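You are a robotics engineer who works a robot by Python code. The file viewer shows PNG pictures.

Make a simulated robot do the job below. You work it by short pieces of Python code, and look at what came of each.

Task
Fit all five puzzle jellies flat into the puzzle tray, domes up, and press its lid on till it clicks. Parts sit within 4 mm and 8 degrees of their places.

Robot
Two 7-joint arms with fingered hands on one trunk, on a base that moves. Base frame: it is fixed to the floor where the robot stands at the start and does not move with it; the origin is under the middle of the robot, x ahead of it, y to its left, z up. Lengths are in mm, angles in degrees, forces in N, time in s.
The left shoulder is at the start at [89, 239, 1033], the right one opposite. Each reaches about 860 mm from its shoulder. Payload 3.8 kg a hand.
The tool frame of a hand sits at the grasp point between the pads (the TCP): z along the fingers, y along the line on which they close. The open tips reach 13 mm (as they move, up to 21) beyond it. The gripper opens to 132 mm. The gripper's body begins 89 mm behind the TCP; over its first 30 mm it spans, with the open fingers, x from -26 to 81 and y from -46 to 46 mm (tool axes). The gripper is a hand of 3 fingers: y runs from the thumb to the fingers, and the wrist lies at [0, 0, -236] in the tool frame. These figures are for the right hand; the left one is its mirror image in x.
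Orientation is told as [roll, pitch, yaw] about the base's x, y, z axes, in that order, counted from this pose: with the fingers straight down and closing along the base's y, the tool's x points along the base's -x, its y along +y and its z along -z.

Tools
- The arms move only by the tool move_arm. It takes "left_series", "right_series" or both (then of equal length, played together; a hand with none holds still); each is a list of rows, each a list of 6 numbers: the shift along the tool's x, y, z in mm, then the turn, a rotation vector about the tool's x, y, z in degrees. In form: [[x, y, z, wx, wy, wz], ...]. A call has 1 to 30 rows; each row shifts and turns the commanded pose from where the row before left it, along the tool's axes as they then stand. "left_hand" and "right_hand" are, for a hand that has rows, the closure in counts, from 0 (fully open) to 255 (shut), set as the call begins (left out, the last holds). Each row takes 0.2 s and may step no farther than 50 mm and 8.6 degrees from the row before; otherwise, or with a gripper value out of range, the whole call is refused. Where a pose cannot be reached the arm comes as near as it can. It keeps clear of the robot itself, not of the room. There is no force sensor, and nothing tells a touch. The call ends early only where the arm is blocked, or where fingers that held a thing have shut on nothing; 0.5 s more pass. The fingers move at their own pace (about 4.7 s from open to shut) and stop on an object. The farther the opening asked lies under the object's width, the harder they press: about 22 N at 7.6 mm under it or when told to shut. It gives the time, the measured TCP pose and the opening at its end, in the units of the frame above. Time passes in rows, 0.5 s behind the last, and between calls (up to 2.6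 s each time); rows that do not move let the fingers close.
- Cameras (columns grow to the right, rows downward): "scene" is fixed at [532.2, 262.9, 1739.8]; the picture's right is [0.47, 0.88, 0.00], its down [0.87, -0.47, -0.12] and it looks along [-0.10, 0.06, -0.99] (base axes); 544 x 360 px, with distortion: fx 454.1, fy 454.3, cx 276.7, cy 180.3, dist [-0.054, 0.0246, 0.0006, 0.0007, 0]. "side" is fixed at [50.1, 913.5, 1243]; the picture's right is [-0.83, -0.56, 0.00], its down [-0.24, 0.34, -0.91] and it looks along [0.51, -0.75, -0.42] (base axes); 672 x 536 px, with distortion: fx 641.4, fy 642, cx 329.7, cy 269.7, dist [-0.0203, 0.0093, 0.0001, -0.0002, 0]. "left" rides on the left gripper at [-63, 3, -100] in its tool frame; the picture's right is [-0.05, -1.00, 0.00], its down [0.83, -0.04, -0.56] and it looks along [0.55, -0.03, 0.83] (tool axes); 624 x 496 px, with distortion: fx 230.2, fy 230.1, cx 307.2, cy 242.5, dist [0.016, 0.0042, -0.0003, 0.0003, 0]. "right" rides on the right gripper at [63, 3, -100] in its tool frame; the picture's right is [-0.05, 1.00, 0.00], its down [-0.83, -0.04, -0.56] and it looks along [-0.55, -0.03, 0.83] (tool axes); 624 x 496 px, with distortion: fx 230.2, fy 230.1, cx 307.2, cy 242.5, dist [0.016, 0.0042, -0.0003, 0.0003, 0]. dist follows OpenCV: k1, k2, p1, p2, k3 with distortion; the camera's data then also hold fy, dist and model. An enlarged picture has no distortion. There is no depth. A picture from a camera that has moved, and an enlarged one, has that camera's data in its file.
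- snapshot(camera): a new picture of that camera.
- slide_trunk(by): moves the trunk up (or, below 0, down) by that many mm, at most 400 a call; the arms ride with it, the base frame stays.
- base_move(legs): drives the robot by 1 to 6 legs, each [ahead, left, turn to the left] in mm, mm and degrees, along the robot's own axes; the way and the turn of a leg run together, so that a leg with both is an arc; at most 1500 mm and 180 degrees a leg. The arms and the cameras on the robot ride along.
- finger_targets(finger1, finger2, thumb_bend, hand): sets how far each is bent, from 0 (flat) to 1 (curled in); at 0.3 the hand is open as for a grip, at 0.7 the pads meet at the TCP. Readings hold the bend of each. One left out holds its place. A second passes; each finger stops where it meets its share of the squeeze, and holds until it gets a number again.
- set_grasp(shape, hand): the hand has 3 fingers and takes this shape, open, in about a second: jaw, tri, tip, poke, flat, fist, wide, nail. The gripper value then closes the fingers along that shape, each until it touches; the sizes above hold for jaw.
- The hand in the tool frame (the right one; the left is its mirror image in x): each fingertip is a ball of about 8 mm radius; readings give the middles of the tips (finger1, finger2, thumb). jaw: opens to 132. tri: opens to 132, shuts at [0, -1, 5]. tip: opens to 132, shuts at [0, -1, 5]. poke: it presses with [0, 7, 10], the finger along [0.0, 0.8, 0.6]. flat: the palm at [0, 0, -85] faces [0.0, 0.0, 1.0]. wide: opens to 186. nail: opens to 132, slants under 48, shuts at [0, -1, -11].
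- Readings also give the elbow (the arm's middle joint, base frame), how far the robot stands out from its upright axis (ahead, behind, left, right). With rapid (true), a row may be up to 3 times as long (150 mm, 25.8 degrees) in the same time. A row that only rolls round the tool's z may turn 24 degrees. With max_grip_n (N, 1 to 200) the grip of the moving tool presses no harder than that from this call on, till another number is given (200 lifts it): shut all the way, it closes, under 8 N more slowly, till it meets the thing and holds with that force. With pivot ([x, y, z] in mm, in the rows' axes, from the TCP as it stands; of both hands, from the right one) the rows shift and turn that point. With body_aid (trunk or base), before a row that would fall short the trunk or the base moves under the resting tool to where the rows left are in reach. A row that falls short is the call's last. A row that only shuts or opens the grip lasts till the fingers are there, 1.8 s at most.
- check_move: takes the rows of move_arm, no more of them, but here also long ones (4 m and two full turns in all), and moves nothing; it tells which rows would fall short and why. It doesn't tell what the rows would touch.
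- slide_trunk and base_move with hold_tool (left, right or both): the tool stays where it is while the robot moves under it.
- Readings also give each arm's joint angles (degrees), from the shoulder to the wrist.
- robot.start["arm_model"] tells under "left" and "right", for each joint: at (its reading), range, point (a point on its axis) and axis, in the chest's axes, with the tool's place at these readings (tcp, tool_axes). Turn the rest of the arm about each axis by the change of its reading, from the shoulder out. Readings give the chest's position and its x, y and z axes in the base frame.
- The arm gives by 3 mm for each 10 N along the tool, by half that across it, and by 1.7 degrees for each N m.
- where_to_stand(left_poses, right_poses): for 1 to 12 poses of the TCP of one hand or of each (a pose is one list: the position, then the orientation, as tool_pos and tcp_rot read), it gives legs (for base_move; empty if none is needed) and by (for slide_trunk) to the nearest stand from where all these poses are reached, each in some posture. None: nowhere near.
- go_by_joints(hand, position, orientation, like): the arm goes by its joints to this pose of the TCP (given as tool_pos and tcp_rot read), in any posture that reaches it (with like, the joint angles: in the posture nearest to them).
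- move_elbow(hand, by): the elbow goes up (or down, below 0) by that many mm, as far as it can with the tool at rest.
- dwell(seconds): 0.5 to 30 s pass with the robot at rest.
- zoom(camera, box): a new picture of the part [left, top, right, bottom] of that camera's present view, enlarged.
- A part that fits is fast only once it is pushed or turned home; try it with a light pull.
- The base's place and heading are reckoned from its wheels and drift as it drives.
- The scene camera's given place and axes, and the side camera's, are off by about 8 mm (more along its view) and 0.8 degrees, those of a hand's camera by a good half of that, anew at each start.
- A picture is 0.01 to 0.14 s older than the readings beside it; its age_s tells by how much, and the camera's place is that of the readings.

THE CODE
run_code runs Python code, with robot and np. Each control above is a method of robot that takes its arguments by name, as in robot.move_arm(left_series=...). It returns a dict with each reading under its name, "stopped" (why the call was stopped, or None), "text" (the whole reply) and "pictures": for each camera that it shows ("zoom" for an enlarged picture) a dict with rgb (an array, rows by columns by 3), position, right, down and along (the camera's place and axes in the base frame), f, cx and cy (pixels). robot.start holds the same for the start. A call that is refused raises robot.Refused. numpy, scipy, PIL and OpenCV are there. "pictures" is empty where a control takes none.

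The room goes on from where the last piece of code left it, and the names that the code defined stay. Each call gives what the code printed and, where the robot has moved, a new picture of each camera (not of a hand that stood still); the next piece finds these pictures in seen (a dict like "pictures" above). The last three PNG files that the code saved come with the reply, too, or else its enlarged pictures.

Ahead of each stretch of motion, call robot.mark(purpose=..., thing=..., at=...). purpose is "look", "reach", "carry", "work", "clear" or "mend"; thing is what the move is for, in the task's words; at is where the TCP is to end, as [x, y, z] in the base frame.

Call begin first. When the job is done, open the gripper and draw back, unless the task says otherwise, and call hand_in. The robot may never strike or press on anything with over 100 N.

Request:
begin()

```text
The code runs in /workdir/runs/start0.
t: 0.0
left_tool_pos: [322.0, 341.5, 1030.2]
left_tcp_rot: [0.0, 0.1, -0.1]
left_opening: 131.9
left_shape: jaw
left_bend: [0.3, 0.3, 0.3]
left_fingertips: [[-12.8, 74.0, 4.3], [12.3, 74.5, 5.2], [0.8, -75.3, 4.5]]
left_joint angles: [71.8, 128.1, -12.8, 123.8, -46.2, 97.2, -50.7]
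left_elbow: [81.9, 509.6, 1211.3]
right_tool_pos: [372.2, 5.3, 1022.7]
right_tcp_rot: [0.2, 0.1, 0.0]
right_opening: 131.9
right_shape: jaw
right_bend: [0.3, 0.3, 0.3]
right_fingertips: [[11.2, 74.4, 5.4], [-12.8, 73.6, 4.9], [-0.5, -74.2, 3.3]]
right_joint angles: [131.5, 40.8, -54.5, 106.3, 113.2, -109.1, 11.8]
right_elbow: [401.8, -270.4, 1152.7]
trunk travel left (down, up): [-341.0, 140.0]
robot x, y, heading: [0.1, -2.0, 0.0]
stands out: [468.0, 280.0, 591.0, 335.0]
chest position: [47.7, -0.0, 1041.5]
chest axes: [[0.8682, 0.0, -0.4963], [0.0, 1.0, 0.0], [0.4963, 0.0, 0.8682]]
at 0 s; pictures: scene, right, left, side
```

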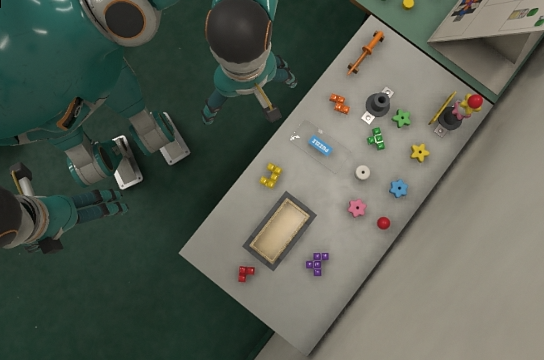

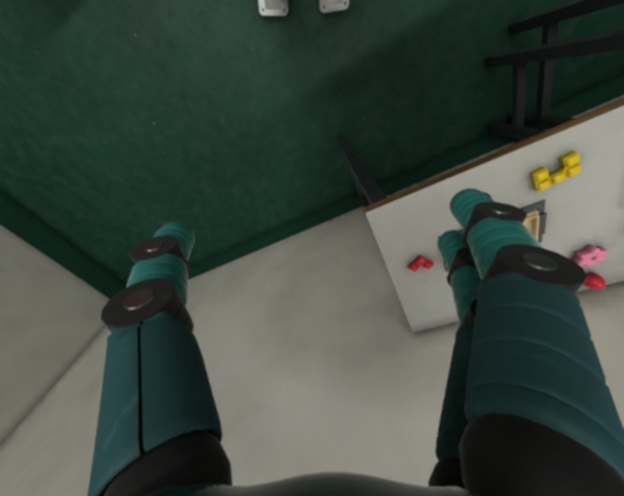

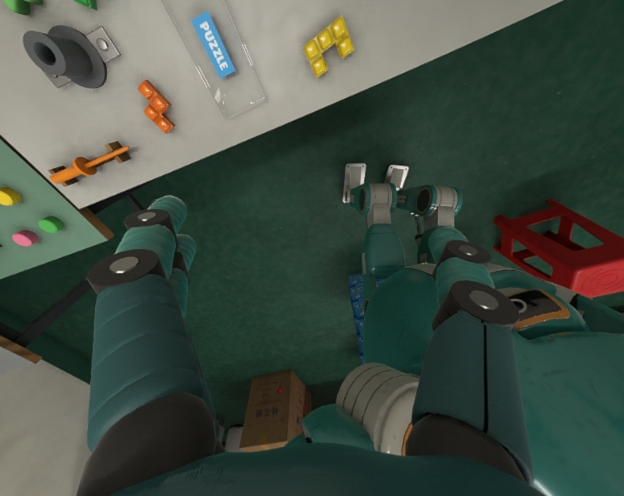

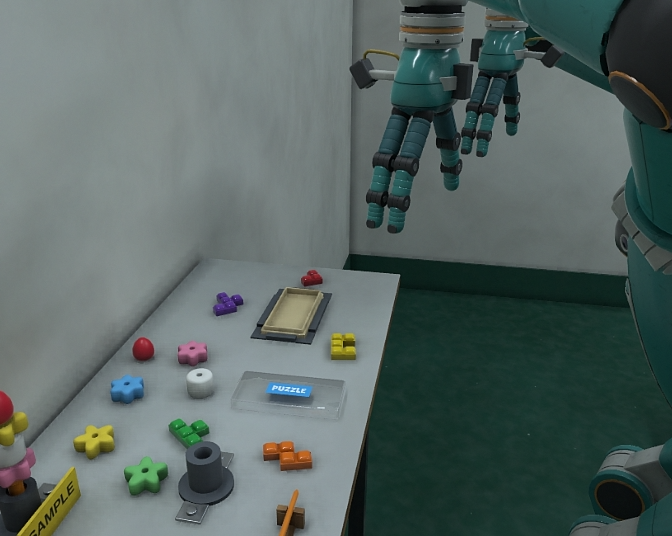

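```python
from PIL import Image
import cv2, json
print(robot.start.keys())
for k,v in robot.start['pictures'].items():
    print(k, {a:b for a,b in v.items() if a!='rgb'})
def save(p,name):
    Image.fromarray(np.asarray(p['rgb']).astype(np.uint8)).save(name)
Z={}
def zoom(cam,box,name):
    r=robot.zoom(camera=cam,box=box); p=r['pictures']['zoom']; Z[name]=p; save(p,name+'.png'); print(name,p['rgb'].shape,{a:b for a,b in p.items() if a!='rgb'}); return p
zoom('scene',[225,180,345,300],'s1');zoom('scene',[250,80,400,200],'s2');zoom('side',[200,250,380,370],'d1')
print(robot.start['arm_model'])
```

```text
dict_keys(['stopped', 'text', 't', 'left_tool_pos', 'left_tcp_rot', 'left_opening', 'left_shape', 'left_bend', 'left_fingertips', 'left_joint angles', 'left_elbow', 'right_tool_pos', 'right_tcp_rot', 'right_opening', 'right_shape', 'right_bend', 'right_fingertips', 'right_joint angles', 'right_elbow', 'trunk travel left (down, up)', 'robot x, y, heading', 'stands out', 'chest position', 'chest axes', 'pictures', 'arm_model'])
scene {'position': array([ 532.2,  262.9, 1739.8]), 'right': array([0.4737, 0.8807, 0.    ]), 'down': array([ 0.8747, -0.4705, -0.1163]), 'along': array([-0.1024,  0.0551, -0.9932]), 'f': 454.1, 'cx': 276.7, 'cy': 180.3, 'fy': 454.3, 'dist': array([-0.054 ,  0.0246,  0.0006,  0.0007,  0.    ]), 'model': 'radial', 'age_s': 0.029}
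right {'position': array([ 308.8,    9.2, 1121.9]), 'right': array([0.0547, 0.9985, 0.0011]), 'down': array([ 0.8304, -0.0461,  0.5553]), 'along': array([ 0.5545, -0.0294, -0.8317]), 'f': 230.2, 'cx': 307.2, 'cy': 242.5, 'fy': 230.1, 'dist': array([ 0.016 ,  0.0042, -0.0003,  0.0003,  0.    ]), 'model': 'radial', 'age_s': 0.026}
left {'position': array([ 383.5,  346.5, 1129.5]), 'right': array([ 0.0526, -0.9986,  0.0012]), 'down': array([-0.8315, -0.0431,  0.554 ]), 'along': array([-0.5531, -0.0301, -0.8325]), 'f': 230.2, 'cx': 307.2, 'cy': 242.5, 'fy': 230.1, 'dist': array([ 0.016 ,  0.0042, -0.0003,  0.0003,  0.    ]), 'model': 'radial', 'age_s': 0.052}
side {'position': array([  50.1,  913.5, 1243. ]), 'right': array([-0.8253, -0.5647,  0.    ]), 'down': array([-0.2353,  0.3438, -0.9091]), 'along': array([ 0.5134, -0.7503, -0.4166]), 'f': 641.4, 'cx': 329.7, 'cy': 269.7, 'fy': 642.0, 'dist': array([-0.0203,  0.0093,  0.0001, -0.0002,  0.    ]), 'model': 'radial', 'age_s': 0.046}
s1 (358, 544, 3) {'position': array([ 532.2,  262.9, 1739.8]), 'right': array([0.4737, 0.8807, 0.    ]), 'down': array([ 0.8747, -0.4705, -0.1163]), 'along': array([-0.1024,  0.0551, -0.9932]), 'f': 1350.8, 'cx': 247.3, 'cy': 0.9, 'age_s': 0.029}
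s2 (358, 544, 3) {'position': array([ 532.2,  262.9, 1739.8]), 'right': array([0.4737, 0.8807, 0.    ]), 'down': array([ 0.8747, -0.4705, -0.1163]), 'along': array([-0.1024,  0.0551, -0.9932]), 'f': 1349.0, 'cx': 127.5, 'cy': 299.6, 'age_s': 0.029}
d1 (538, 672, 3) {'position': array([  50.1,  913.5, 1243. ]), 'right': array([-0.8253, -0.5647,  0.    ]), 'down': array([-0.2353,  0.3438, -0.9091]), 'along': array([ 0.5134, -0.7503, -0.4166]), 'f': 2391.9, 'cx': 484.1, 'cy': 118.5, 'age_s': 0.046}
{'left': {'at': [71.78, 128.08, -12.75, 123.83, -46.21, 97.21, -50.74], 'range': [[-66.0, 170.0], [-23.0, 147.0], [-147.0, 147.0], [2.0, 144.0], [-164.0, 164.0], [-115.0, 115.0], [-172.0, 172.0]], 'point': [[20.0, 173.9, 0.0], [39.4, 238.8, 13.4], [6.6, 321.9, 50.4], [-55.0, 510.6, 161.8], [2.5, 469.0, 231.8], [124.8, 342.0, 331.1], [152.1, 342.0, 283.3]], 'axis': [[0.0, -0.9553, -0.2955], [0.3127, -0.2807, 0.9074], [0.3388, -0.8596, -0.3826], [0.7965, 0.4785, -0.3697], [-0.6047, 0.6276, -0.4904], [0.5493, 0.7744, 0.3139], [-0.4964, 0.0002, 0.8681]], 'slides': [False, False, False, False, False, False, False], 'tcp': [242.2, 341.9, 125.9], 'tool_axes': [[-0.8681, -0.0003, -0.4964], [-0.0001, 1.0, -0.0003], [0.4964, -0.0002, -0.8681]]}, 'right': {'at': [131.52, 40.78, -54.45, 106.26, 113.21, -109.08, 11.77], 'range': [[-66.0, 170.0], [-23.0, 147.0], [-147.0, 147.0], [2.0, 144.0], [-164.0, 164.0], [-115.0, 115.0], [-172.0, 172.0]], 'point': [[20.0, -173.9, 0.0], [35.3, -232.9, 32.4], [101.6, -252.5, 100.0], [252.3, -271.5, 269.5], [239.4, -181.7, 310.8], [173.0, 5.6, 349.3], [200.3, 5.7, 301.5]], 'axis': [[0.0, -0.9553, 0.2955], [0.6629, -0.2213, -0.7153], [0.6861, -0.2028, 0.6986], [-0.7136, -0.3745, 0.5921], [-0.328, 0.9254, 0.1901], [0.8502, 0.2014, 0.4864], [0.4964, 0.001, -0.8681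]], 'slides': [False, False, False, False, False, False, False], 'tcp': [290.3, 5.8, 144.1], 'tool_axes': [[-0.8681, 0.0026, -0.4964], [0.0018, 1.0, 0.0021], [0.4964, 0.001, -0.8681]]}}
at 0 s; pictures: s1.png, s2.png, d1.png
```

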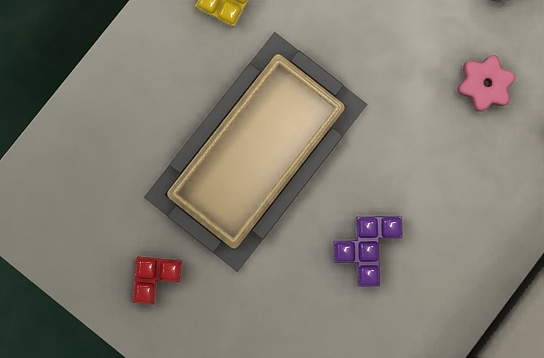

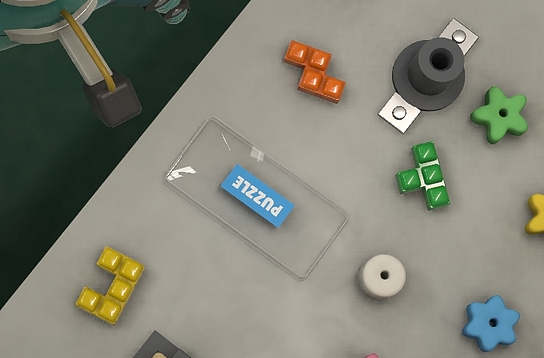

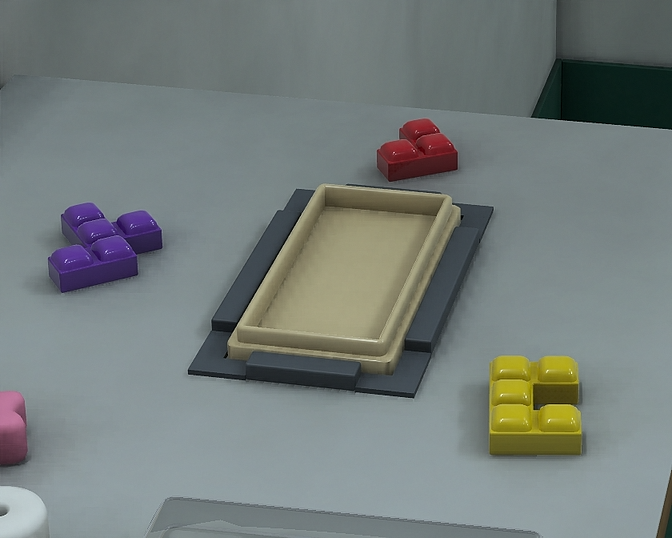

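```python
zoom('side',[220,350,360,440],'d2');zoom('side',[150,400,330,500],'d3');zoom('left',[140,0,370,140],'l1')
```

```text
d2 (538, 672, 3) {'position': array([  50.1,  913.5, 1243. ]), 'right': array([-0.8253, -0.5647,  0.    ]), 'down': array([-0.2353,  0.3438, -0.9091]), 'along': array([ 0.5134, -0.7503, -0.4166]), 'f': 3073.3, 'cx': 526.4, 'cy': -331.9, 'age_s': 0.046}
d3 (538, 672, 3) {'position': array([  50.1,  913.5, 1243. ]), 'right': array([-0.8253, -0.5647,  0.    ]), 'down': array([-0.2353,  0.3438, -0.9091]), 'along': array([ 0.5134, -0.7503, -0.4166]), 'f': 2385.4, 'cx': 670.7, 'cy': -402.8, 'age_s': 0.046}
l1 (497, 624, 3) {'position': array([ 383.5,  346.5, 1129.5]), 'right': array([ 0.0526, -0.9986,  0.0012]), 'down': array([-0.8315, -0.0431,  0.554 ]), 'along': array([-0.5531, -0.0301, -0.8325]), 'f': 631.3, 'cx': 452.5, 'cy': 681.8, 'age_s': 0.052}
at 0 s; pictures: d2.png, d3.png, l1.png
```

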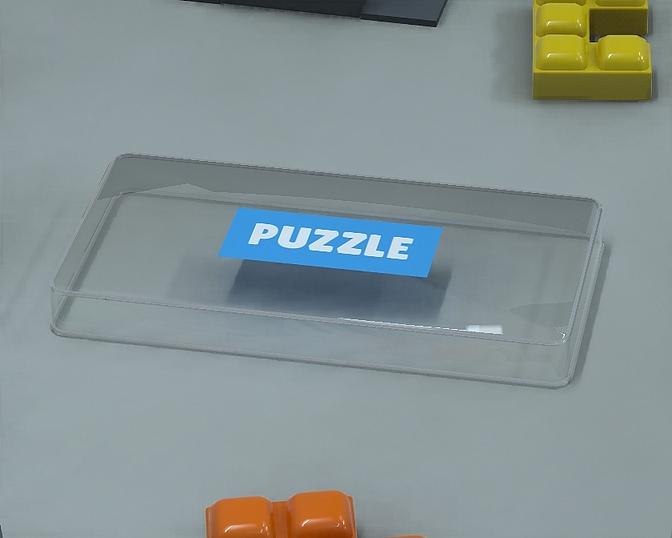

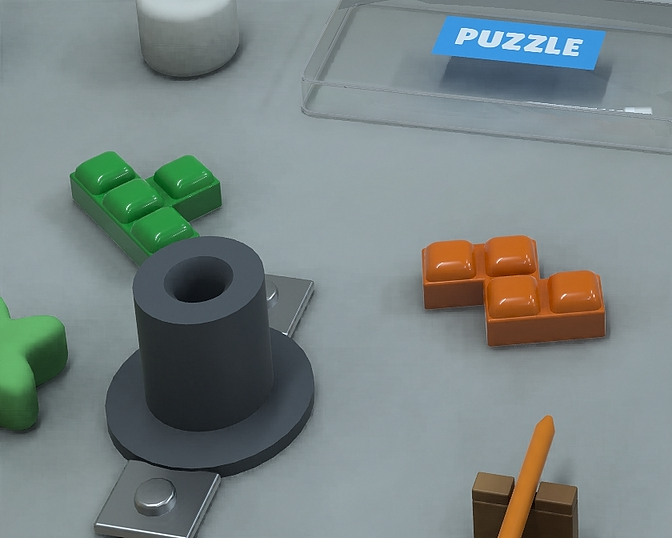

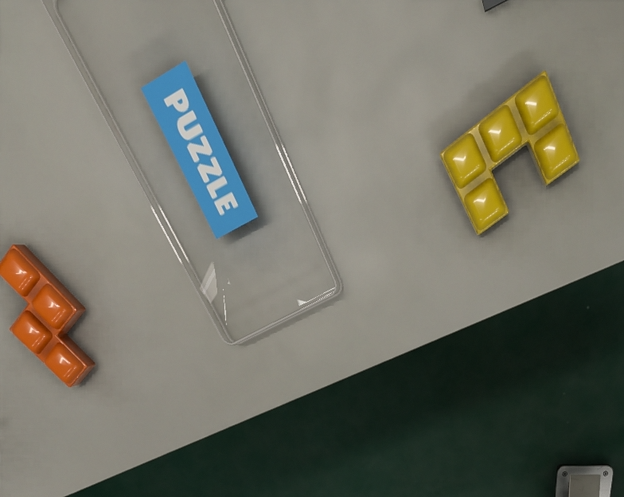

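```python
zoom('scene',[235,185,325,275],'s_tray');zoom('side',[240,270,350,358],'d_tray');zoom('right',[390,130,624,320],'r1')
```

```text
s_tray (358, 544, 3) {'position': array([ 532.2,  262.9, 1739.8]), 'right': array([0.4737, 0.8807, 0.    ]), 'down': array([ 0.8747, -0.4705, -0.1163]), 'along': array([-0.1024,  0.0551, -0.9932]), 'f': 1804.0, 'cx': 259.0, 'cy': -18.7, 'age_s': 0.029}
d_tray (538, 672, 3) {'position': array([  50.1,  913.5, 1243. ]), 'right': array([-0.8253, -0.5647,  0.    ]), 'down': array([-0.2353,  0.3438, -0.9091]), 'along': array([ 0.5134, -0.7503, -0.4166]), 'f': 3917.1, 'cx': 547.9, 'cy': -1.8, 'age_s': 0.046}
r1 (497, 624, 3) {'position': array([ 308.8,    9.2, 1121.9]), 'right': array([0.0547, 0.9985, 0.0011]), 'down': array([ 0.8304, -0.0461,  0.5553]), 'along': array([ 0.5545, -0.0294, -0.8317]), 'f': 605.1, 'cx': -195.6, 'cy': 293.6, 'age_s': 0.026}
at 0 s; pictures: s_tray.png, d_tray.png, r1.png
```

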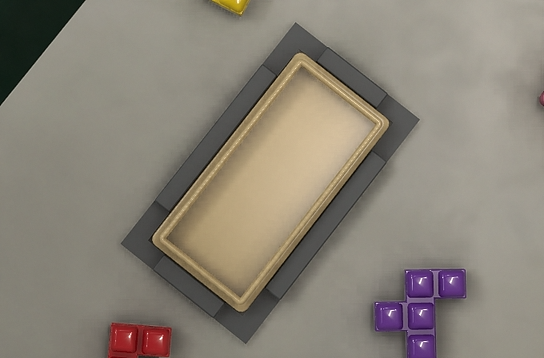

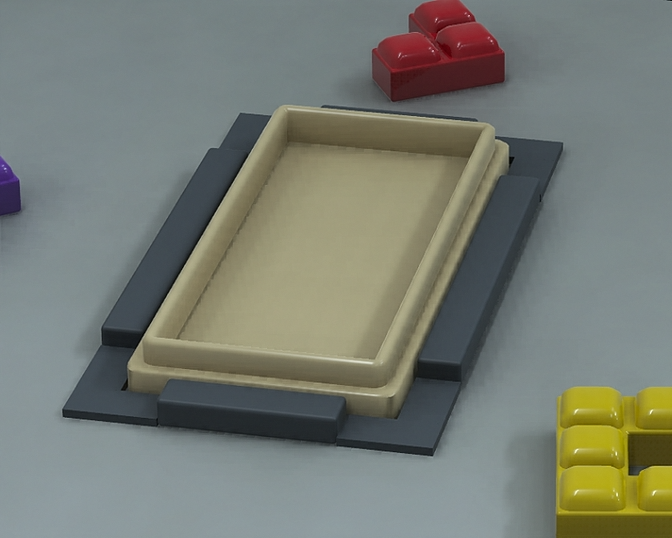

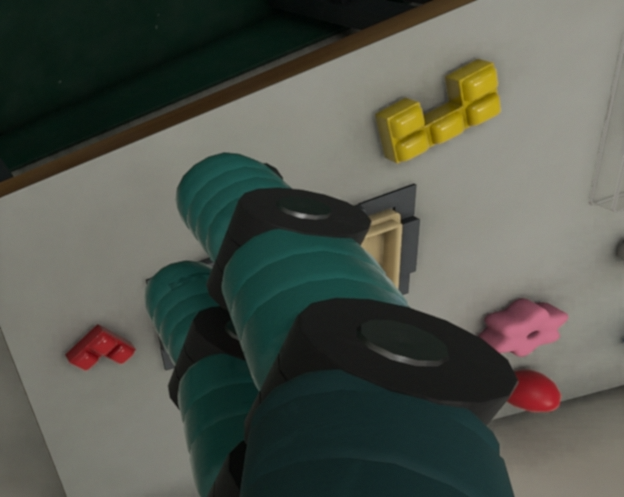

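```python
def ray(p,uv):
    u,v=uv
    fx=p['f']; fy=p.get('fy',fx)
    if 'dist' in p:
        K=np.array([[fx,0,p['cx']],[0,fy,p['cy']],[0,0,1.]])
        x,y=cv2.undistortPoints(np.array([[[u,v]]],float),K,np.array(p['dist'],float))[0,0]
    else:
        x=(u-p['cx'])/fx; y=(v-p['cy'])/fy
    d=x*np.array(p['right'])+y*np.array(p['down'])+np.array(p['along'])
    return np.array(p['position'],float), d/np.linalg.norm(d)
def proj(p,X):
    X=np.atleast_2d(np.array(X,float))-np.array(p['position'])
    x=X@np.array(p['right']); y=X@np.array(p['down']); z=X@np.array(p['along'])
    x=x/z;y=y/z
    if 'dist' in p:
        k1,k2,p1,p2,k3=p['dist']; r2=x*x+y*y; s=1+k1*r2+k2*r2*r2+k3*r2**3
        x,y=x*s+2*p1*x*y+p2*(r2+2*x*x), y*s+p1*(r2+2*y*y)+2*p2*x*y
    return np.c_[p['f']*x+p['cx'], p.get('fy',p['f'])*y+p['cy']]
def onz(p,uv,z):
    o,d=ray(p,uv); return o+d*(z-o[2])/d[2]
def tri(obs):
    A=np.zeros((3,3));b=np.zeros(3);R=[]
    for p,uv in obs:
        o,d=ray(p,uv);M=np.eye(3)-np.outer(d,d);A+=M;b+=M@o;R.append((o,M))
    X=np.linalg.solve(A,b)
    return X,[round(float(np.linalg.norm(M@(X-o))),1) for o,M in R]
np.set_printoptions(precision=1,suppress=True)
for a,b in [((296,22),(433,450)),((420,121),(63,410)),((246,344),(240,113)),((121,243),(563,142))]:
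    print(tri([(Z['s_tray'],a),(Z['d_tray'],b)]))
print('rim')
for a,b in [((301,60),(381,366)),((381,124),(147,343)),((241,304),(282,107)),((160,240),(489,125))]:
    print(tri([(Z['s_tray'],a),(Z['d_tray'],b)]))
print('label')
for a,b,c in [((237,165),(429,277),(221,238)),((221,186),(442,227),(258,217)),((277,229),(235,208),(184,62)),((294,207),(218,256),(142,87))]:
    print(tri([(Z['s2'],a),(Z['d2'],b)]),tri([(Z['s2'],a),(Z['d2'],b),(Z['l1'],c)]),tri([(Z['d2'],b),(Z['l1'],c)]))
zoom('scene',[226,254,286,294],'s_red');zoom('scene',[288,244,348,284],'s_pur');zoom('scene',[242,156,302,196],'s_yel');
```

```text
(array([470.8, 326.8, 806.3]), [8.7, 8.7])
(array([546.1, 359.3, 806.4]), [9.0, 9.0])
(array([603.2, 226.3, 808.5]), [8.7, 8.7])
(array([528.1, 193.6, 808.6]), [8.3, 8.3])
rim
(array([490. , 319.1, 817. ]), [8.8, 8.8])
(array([538. , 340. , 816.7]), [9.0, 9.0])
(array([583.8, 233.8, 818.7]), [8.6, 8.6])
(array([536.5, 212.7, 818.7]), [8.7, 8.7])
label
(array([396.7, 431.7, 815.1]), [8.8, 8.8]) (array([392.4, 435.6, 818.6]), [9.9, 9.9, 7.0]) (array([392. , 442.3, 821.5]), [6.4, 6.4])
(array([404.9, 414.6, 816.1]), [9.1, 9.1]) (array([400.3, 419.1, 819.6]), [10.6, 10.2, 7.6]) (array([399.7, 426.3, 823.1]), [6.5, 6.5])
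(array([450.3, 435.4, 815.4]), [10.0, 10.0]) (array([444.8, 440.1, 818.6]), [11.7, 11.2, 8.6]) (array([443.7, 448. , 822.3]), [7.3, 7.3])
(array([441.8, 453. , 815.1]), [9.4, 9.4]) (array([436.8, 457.2, 818.4]), [10.9, 10.6, 7.8]) (array([436. , 464.4, 821.5]), [6.8, 6.8])
s_red (358, 544, 3) {'position': array([ 532.2,  262.9, 1739.8]), 'right': array([0.5, 0.9, 0. ]), 'down': array([ 0.9, -0.5, -0.1]), 'along': array([-0.1,  0.1, -1. ]), 'f': 4033.0, 'cx': 456.6, 'cy': -654.7, 'age_s': 0.029}
s_pur (358, 544, 3) {'position': array([ 532.2,  262.9, 1739.8]), 'right': array([0.5, 0.9, 0. ]), 'down': array([ 0.9, -0.5, -0.1]), 'along': array([-0.1,  0.1, -1. ]), 'f': 4041.4, 'cx': -96.9, 'cy': -567.0, 'age_s': 0.029}
s_yel (358, 544, 3) {'position': array([ 532.2,  262.9, 1739.8]), 'right': array([0.5, 0.9, 0. ]), 'down': array([ 0.9, -0.5, -0.1]), 'along': array([-0.1,  0.1, -1. ]), 'f': 4066.6, 'cx': 314.1, 'cy': 217.9, 'age_s': 0.029}
at 0 s; pictures: s_red.png, s_pur.png, s_yel.png
```

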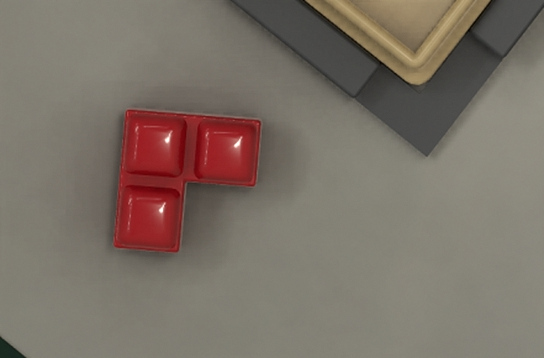

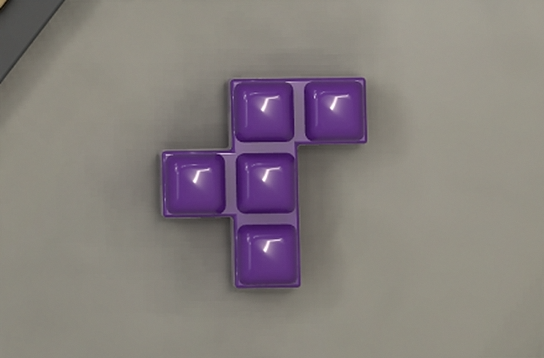

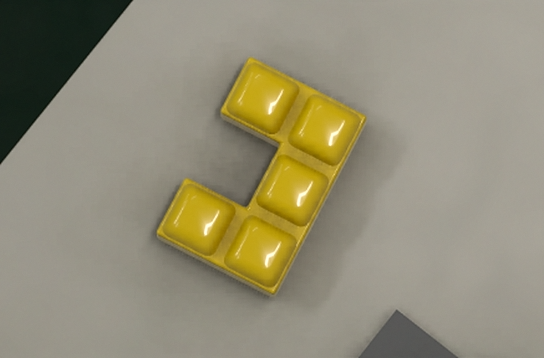

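```python
import time
def zoom(cam,box,name,sv=True):
    r=robot.zoom(camera=cam,box=[int(round(b)) for b in box]); p=r['pictures']['zoom']; Z[name]=p
    if sv: save(p,name+'.png')
    return p
P={'F':[(1,0),(2,0),(0,1),(1,1),(1,2)],'Z':[(0,0),(1,0),(1,1),(2,1)],'T':[(0,0),(1,0),(2,0),(1,1)],'U':[(0,0),(1,0),(2,0),(0,1),(2,1)],'L':[(0,0),(1,0),(0,1)]}
def rots(c):
    out=[]
    for k in range(4):
        mx=min(a for a,b in c);my=min(b for a,b in c)
        n=tuple(sorted((a-mx,b-my) for a,b in c))
        if n not in out: out.append(n)
        c=[(-b,a) for a,b in c]
    return out
sols=[]
def solve(g,left):
    if not left: sols.append(dict(g));return
    e=next((x,y) for x in range(7) for y in range(3) if (x,y) not in g)
    for n in left:
        for r in rots(P[n]):
            cs=[(a-r[0][0]+e[0],b-r[0][1]+e[1]) for a,b in r]
            if all(0<=a<7 and 0<=b<3 and (a,b) not in g for a,b in cs):
                solve({**g,**{c:n for c in cs}},[m for m in left if m!=n])
solve({},list(P))
for s in sols:
    print('\n'.join(''.join(s[x,y] for x in range(7)) for y in range(3)));print()
zoom('scene',[310,83,370,123],'s_ora');zoom('scene',[347,118,407,158],'s_gre');zoom('scene',[268,110,372,180],'s_lid');
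```

```text
TTTZFUU
LTZZFFU
LLZFFUU

UUFFZLL
UFFZZTL
UUFZTTT
at 0 s; pictures: s_ora.png, s_gre.png, s_lid.png
```

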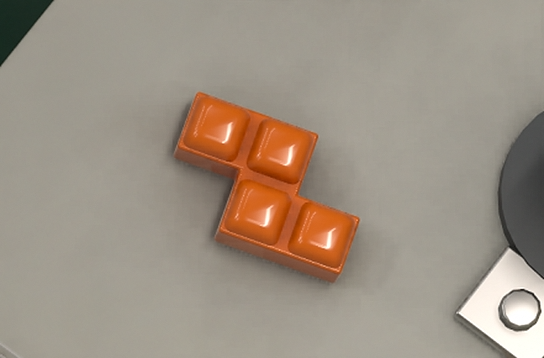

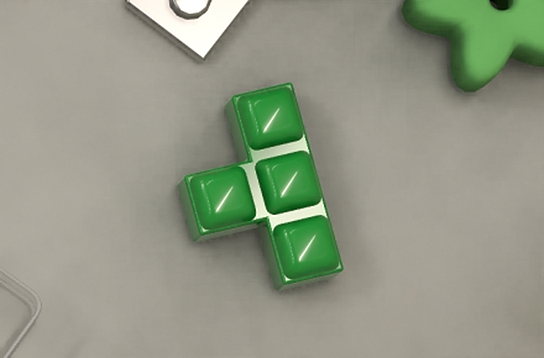

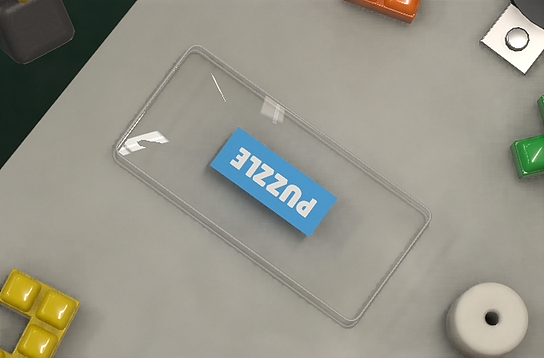

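```python
zoom('side',[282,254,342,302],'d_red');zoom('side',[198,280,258,328],'d_pur');zoom('side',[313,323,373,371],'d_yel');
```

```text
at 0 s; pictures: d_red.png, d_pur.png, d_yel.png
```

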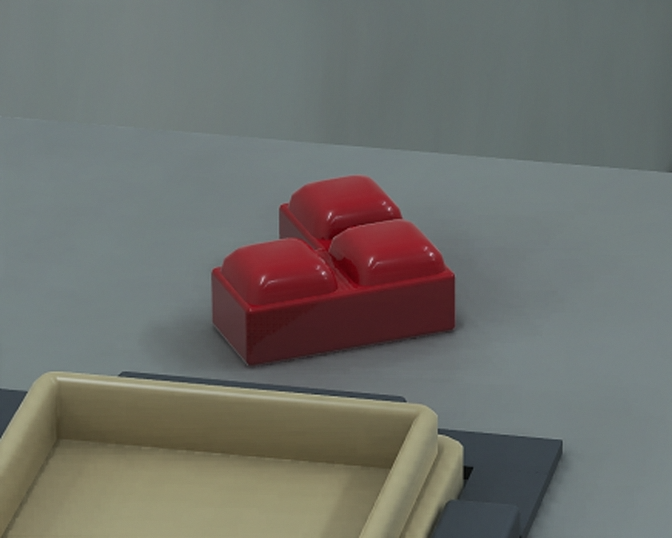

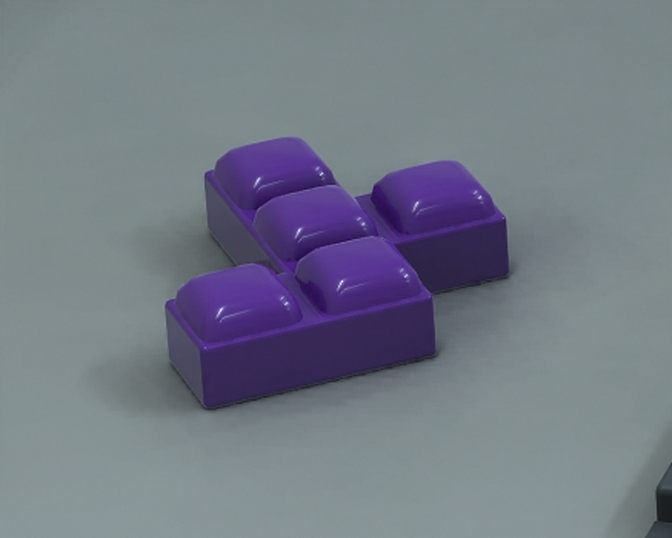

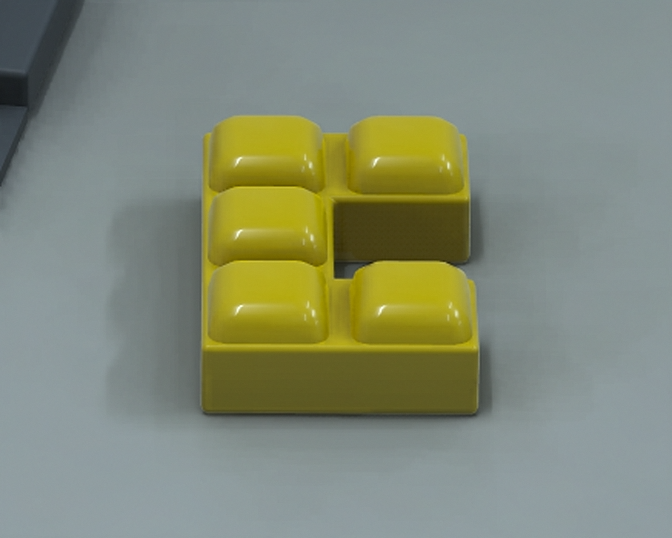

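```python
zoom('side',[252,428,322,484],'d_ora');zoom('side',[155,404,225,460],'d_gre');zoom('side',[350,100,530,244],'d_fing');
```

```text
at 0 s; pictures: d_ora.png, d_gre.png, d_fing.png
```

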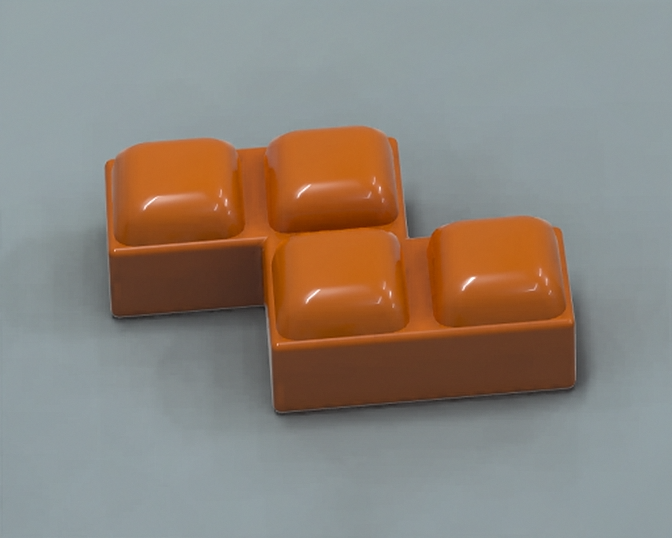

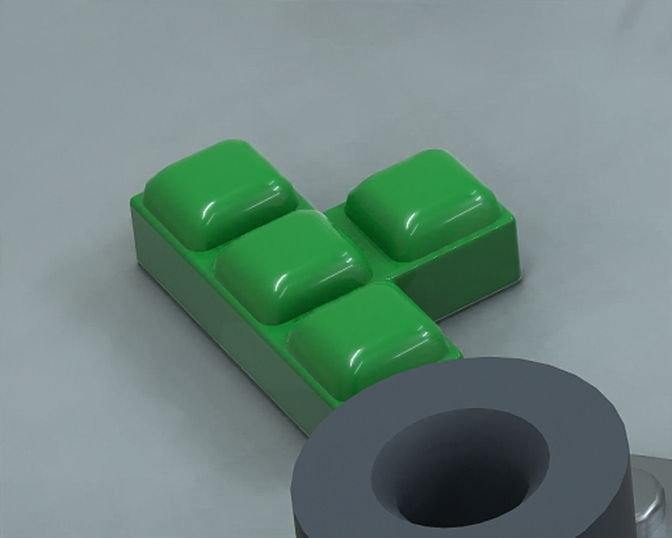

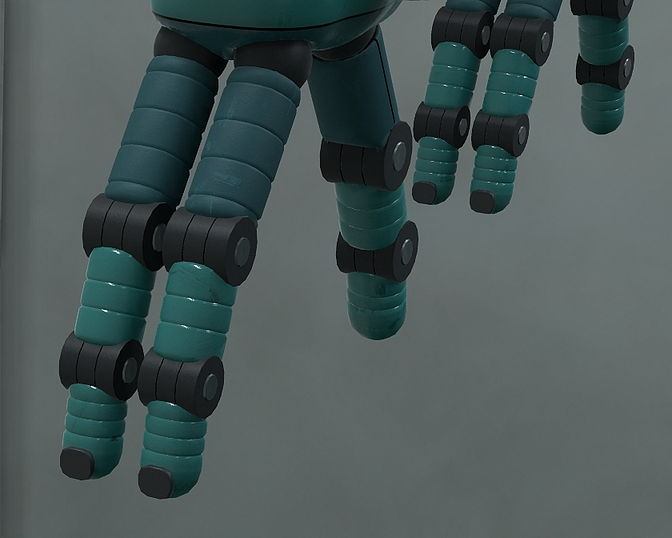

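```python
zoom('left',[280,5,384,88],'l_yel');zoom('left',[105,65,209,148],'l_ora');zoom('scene',[190,40,320,130],'s_fing');
```

```text
at 0 s; pictures: l_yel.png, l_ora.png, s_fing.png
```

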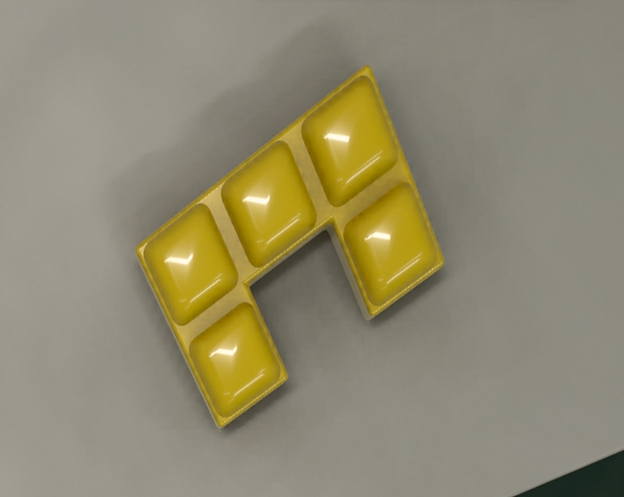

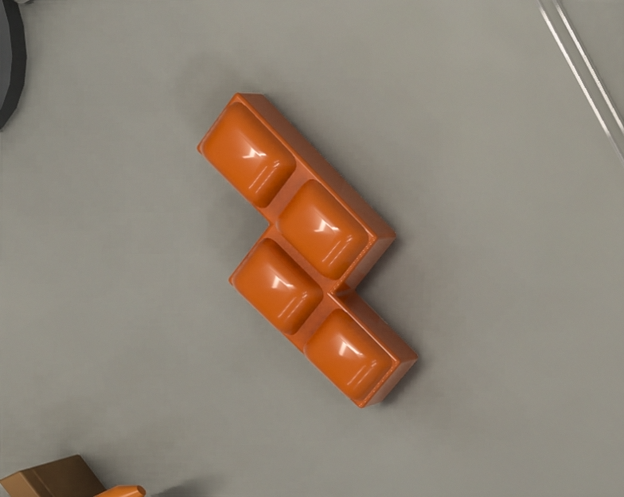

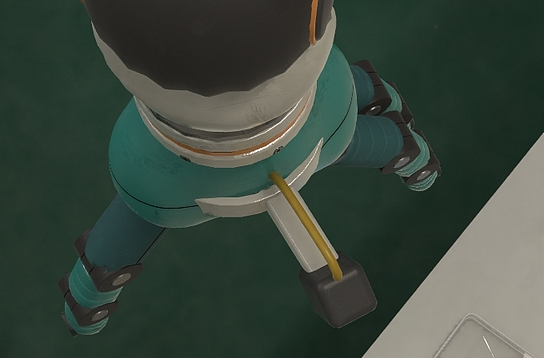

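```python
zoom('right',[505,130,609,213],'r_yel');zoom('right',[370,220,474,303],'r_red');zoom('scene',[55,170,145,230],'s_fingr');
```

```text
at 0 s; pictures: r_yel.png, r_red.png, s_fingr.png
```

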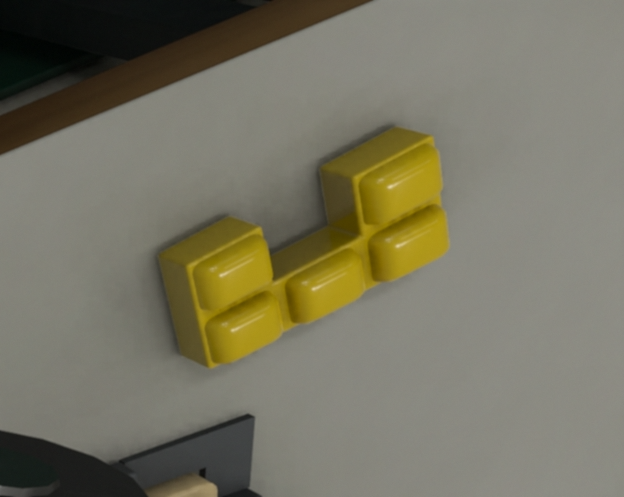

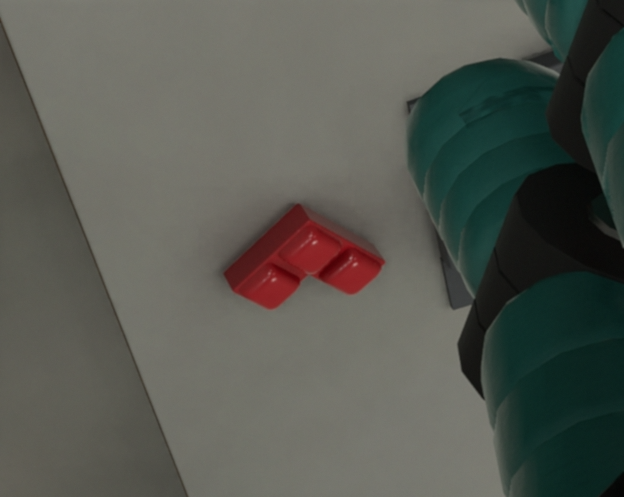

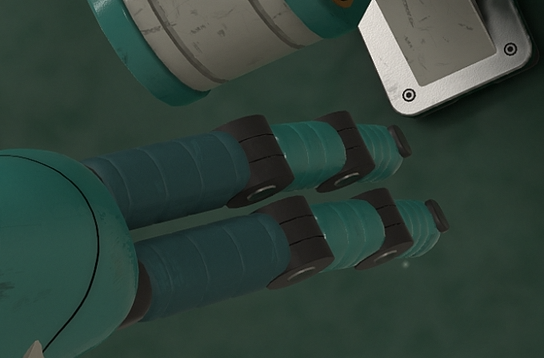

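```python
from scipy.spatial.transform import Rotation as Rot
from scipy.optimize import least_squares
R0=np.diag([-1.,1,-1])
def Rtool(rpy): return Rot.from_euler('xyz',rpy,degrees=True).as_matrix()@R0
def Rz(a): return Rot.from_euler('z',a,degrees=True).as_matrix()
POLY={'T':[(0,0),(3,0),(3,1),(2,1),(2,2),(1,2),(1,1),(0,1)],'L':[(0,1),(1,1),(1,2),(2,2),(2,3),(0,3)],
'Z':[(3,0),(4,0),(4,2),(3,2),(3,3),(2,3),(2,1),(3,1)],'F':[(4,0),(5,0),(5,1),(6,1),(6,2),(5,2),(5,3),(3,3),(3,2),(4,2)],
'U':[(5,0),(7,0),(7,3),(5,3),(5,2),(6,2),(6,1),(5,1)]}
CEN={'T':(1.5,1),'L':(1,2),'Z':(3,1.5),'F':(4.5,1.5),'U':(6,1.5)}
def corners(n,c,g):
    # local xy (about CEN), X=col, Y=-row, inset g
    pl=np.array(POLY[n],float);out=[]
    for i,p in enumerate(pl):
        a=p-pl[i-1];b=pl[(i+1)%len(pl)]-p;a/=np.linalg.norm(a);b/=np.linalg.norm(b)
        q=(p-CEN[n])*c+g*(np.array([-a[1],a[0]])+np.array([-b[1],b[0]]))
        out.append([q[0],-q[1]])
    return np.array(out)
OBS=[]
def add(pic,n,lev,d):
    for k,uv in d.items(): OBS.append((pic,n,k,lev,uv))
add('s_red','L',1,{(0,3):(126,109),(0,1):(262,119),(1,1):(257,185),(1,2):(184,181),(2,2):(179,250),(2,3):(114,245)})
add('s_pur','F',1,{(5,3):(230,79),(3,3):(366,77),(3,2):(368,142),(4,2):(297,143),(4,0):(300,288),(5,0):(235,289),(5,1):(233,216),(6,1):(163,218),(6,2):(161,152),(5,2):(232,151)})
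add('s_yel','U',1,{(5,0):(250,57),(7,0):(368,118),(7,3):(274,292),(5,3):(157,232),(5,2):(187,178),(6,2):(248,208),(6,1):(281,143),(5,1):(221,112)})
add('s_ora','Z',1,{(4,0):(198,91),(4,2):(319,133),(3,2):(298,194),(3,3):(361,217),(2,3):(340,274),(2,1):(219,232),(3,1):(241,167),(3,0):(179,146)})
add('s_gre','T',1,{(0,0):(292,81),(3,0):(343,269),(3,1):(282,285),(2,1):(268,216),(2,2):(202,235),(1,2):(185,176),(1,1):(251,160),(0,1):(232,96)})
add('d_red','L',1,{(0,1):(247,309),(0,3):(455,272),(1,1):(211,270),(2,2):(279,205)});add('d_red','L',0,{(0,1):(247,366),(0,3):(455,329),(1,1):(212,325)})
add('d_pur','F',1,{(3,3):(203,346),(5,3):(433,294),(3,2):(165,301),(6,2):(507,217),(4,0):(204,172)});add('d_pur','F',0,{(3,3):(206,410),(5,3):(437,356),(6,2):(509,277),(3,2):(169,362)})
add('d_yel','U',1,{(7,0):(201,347),(5,0):(480,347),(5,1):(476,279),(5,2):(470,197),(5,3):(467,133),(7,3):(203,133)});add('d_yel','U',0,{(7,0):(202,415),(5,0):(479,415),(5,2):(470,264)})
add('d_ora','Z',1,{(4,0):(575,319),(4,2):(273,345),(3,2):(266,241),(3,3):(109,251),(2,3):(106,160),(2,1):(397,138),(3,0):(562,228)});add('d_ora','Z',0,{(4,0):(576,389),(4,2):(275,415),(3,3):(112,319)})
add('d_gre','T',1,{(3,0):(130,197),(1,2):(516,217),(0,1):(463,353)});add('d_gre','T',0,{(3,0):(138,264),(1,2):(521,281)})
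add('l_yel','U',1,{(7,0):(137,250),(7,3):(369,64),(5,3):(444,265),(5,2):(372,317),(6,2):(331,222),(6,1):(248,286),(5,1):(289,378),(5,0):(221,428)})
add('l_ora','Z',1,{(2,3):(237,93),(3,3):(196,149),(3,2):(271,225),(4,2):(228,280),(4,0):(361,408),(3,0):(401,362),(2,1):(378,238)})
add('r_yel','U',1,{(5,3):(189,266),(5,2):(261,228),(5,1):(355,179),(5,0):(433,137),(7,3):(211,367)});add('r_yel','U',0,{(5,3):(158,254),(5,2):(229,215),(5,1):(320,167),(5,0):(396,126),(7,3):(180,353)})
add('r_red','L',0,{(0,3):(298,203),(2,3):(223,273)});add('r_red','L',1,{(0,1):(385,262)})
FREE={'A':[('s_tray',(296,22)),('d_tray',(433,450)),('r_yel',(255,418))],'B':[('s_tray',(420,121)),('d_tray',(63,410))],'C':[('s_tray',(246,344)),('d_tray',(240,113)),('r_red',(453,309))],'D':[('s_tray',(121,243)),('d_tray',(563,142)),('r_red',(409,103))],
'l0':[('s_lid',(238,127)),('d2',(429,277)),('l1',(221,238))],'l1':[('s_lid',(209,165)),('d2',(442,227)),('l1',(258,217))],'l2':[('s_lid',(307,237)),('d2',(235,208)),('l1',(184,62))],'l3':[('s_lid',(336,200)),('d2',(218,256)),('l1',(142,87))]}
S=robot.start
def tipsw(r,h): return np.array(r[h+'_tool_pos'])+np.array(r[h+'_fingertips'])@Rtool(r[h+'_tcp_rot']).T
tl,tr=tipsw(S,'left'),tipsw(S,'right');print(tl,tr)
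KN=[('d_fing',tl[0],(91,450)),('d_fing',tl[1],(170,468)),('d_fing',tl[2],(376,311)),('d_fing',tr[1],(434,185)),('d_fing',tr[0],(491,193)),('d_fing',tr[2],(602,114)),
('s_fing',tl[2],(85,313)),('s_fing',tl[0],(419,170)),('s_fingr',tr[0],(380,148)),('s_fingr',tr[1],(416,229))]
def Rcam(p):
    M=np.array([p['right'],p['down'],p['along']],float).T;u,s,vt=np.linalg.svd(M);return u@vt
def corr(p,d):
    # d: shift in camera axes (mm), rotvec in camera axes (deg)
    R=Rcam(p);q=dict(p);q['position']=np.array(p['position'])+R@d[:3];R2=R@Rot.from_rotvec(d[3:],degrees=True).as_matrix()
    q['right'],q['down'],q['along']=R2.T;return q
CI={'s':0,'d':1,'l':2,'r':3};N='TLZFU'
def unpack(x):
    return x[:24].reshape(4,6),x[24:28],dict(zip(N,x[28:43].reshape(5,3))),dict(zip(FREE,x[43:].reshape(-1,3)))
def res(x):
    C,(z0,c,g,h),ps,fr=unpack(x);r=[];cache={}
    def cam(n):
        if n not in cache: cache[n]=corr(Z[n],C[CI[n[0]]])
        return cache[n]
    def e(pic,X,uv,s):
        q=cam(pic);dist=(X-q['position'])@q['along'];return (proj(q,X)[0]-uv)*dist/q['f']/s
    for pic,n,k,lev,uv in OBS:
        l=corners(n,c,g)[POLY[n].index(k)];X=Rz(ps[n][2])@[l[0],l[1],0]+[ps[n][0],ps[n][1],z0+lev*h];r+=list(e(pic,X,uv,0.3))
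    for k,o in FREE.items():
        for pic,uv in o: r+=list(e(pic,fr[k],uv,0.4))
    for pic,X,uv in KN: r+=list(e(pic,X,uv,1.3))
    for i,s in enumerate([(5,5,10,.5,.5,.5)]*2+[(3,3,5,.3,.3,.3)]*2): r+=list(C[i]/s)
    return np.array(r)
x0=list(np.zeros(24))+[805,16,.4,8.5]
for n in N:
    o=[(corners(n,16,.4)[POLY[n].index(k)],onz(Z[pic],uv,813)[:2]) for pic,m,k,lev,uv in OBS if m==n and pic[0]=='s']
    a=np.array([i for i,j in o]);b=np.array([j for i,j in o]);ac=(a-a.mean(0))@[1,1j];bc=(b-b.mean(0))@[1,1j];th=np.degrees(np.angle((bc*ac.conj()).sum()))
    x0+=list(b.mean(0)-Rz(th)[:2,:2]@a.mean(0))+[th]
for k,o in FREE.items(): x0+=list(tri([(Z[a],b) for a,b in o])[0])
sol=least_squares(res,x0,loss='soft_l1');C,G,PS,FR=unpack(sol.x)
np.set_printoptions(precision=2,suppress=True)
sd=np.sqrt(np.diag(np.linalg.inv(sol.jac.T@sol.jac)))
print(np.sqrt((sol.fun**2).mean()),np.abs(sol.fun).max());print(C);print(G,sd[24:31]);print(PS);print(FR);print(sol.fun[-44:])
```

```text
[[ 334.9  415.5 1025.9]
 [ 309.8  416.  1025. ]
 [ 321.1  266.2 1025.7]] [[ 361.    79.7 1017.6]
 [ 385.    78.9 1018. ]
 [ 372.7  -68.9 1019.1]]
0.6753458539448216 2.709602755443387
[[ 9.01  3.72 -3.03  0.46  0.42  0.3 ]
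 [ 3.89  3.48 -1.38 -0.24  0.08  0.  ]
 [ 0.38 -2.99 -7.98  0.01 -0.03  0.2 ]
 [-6.98  0.26  1.58 -0.37 -0.14 -0.09]]
[802.3   15.95   0.7    8.76] [1.36 0.08 0.04 0.12 1.18 1.89 0.33]
{'T': array([463.15, 553.54, -14.99]), 'L': array([579.48, 185.09, -33.23]), 'Z': array([360.08, 526.48, 131.23]), 'F': array([ 630.6 ,  320.18, -117.79]), 'U': array([426.02, 324.54,  33.95])}
{'A': array([467.92, 337.46, 804.12]), 'B': array([543.88, 368.96, 803.6 ]), 'C': array([600.66, 235.33, 804.14]), 'D': array([525.08, 203.12, 803.9 ]), 'l0': array([393.68, 442.78, 814.16]), 'l1': array([401.83, 425.55, 814.8 ]), 'l2': array([446.99, 446.89, 814.66]), 'l3': array([439.08, 464.02, 814.33])}
[-1.01 -0.04  0.14  1.05  1.03  1.06 -0.77 -0.68  0.04  0.13  0.03 -0.82
  0.08 -0.38  0.35  0.89 -0.5   0.35 -0.5  -0.06  1.8   0.74 -0.3   0.92
  0.84  0.59  0.78  0.7  -0.14 -0.49  0.17  0.01  0.13 -1.   -1.6   0.03
 -0.1   0.66 -2.33  0.09  0.32 -1.23 -0.45 -0.3 ]
at 0 s; pictures: none, as the robot has not moved
```

```python
zoom('side',[246,305,318,362],'d_t1');zoom('side',[272,272,340,326],'d_t2');
zoom('scene',[256,186,328,234],'s_t1',False);zoom('scene',[234,224,306,272],'s_t2',False)
Image.fromarray(np.vstack([cv2.resize(Z[k]['rgb'],None,fx=2,fy=2,interpolation=cv2.INTER_CUBIC) for k in ('s_t1','s_t2')])).save('s_t.png')
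```

```text
at 0 s; pictures: d_t1.png, d_t2.png, s_t.png
```

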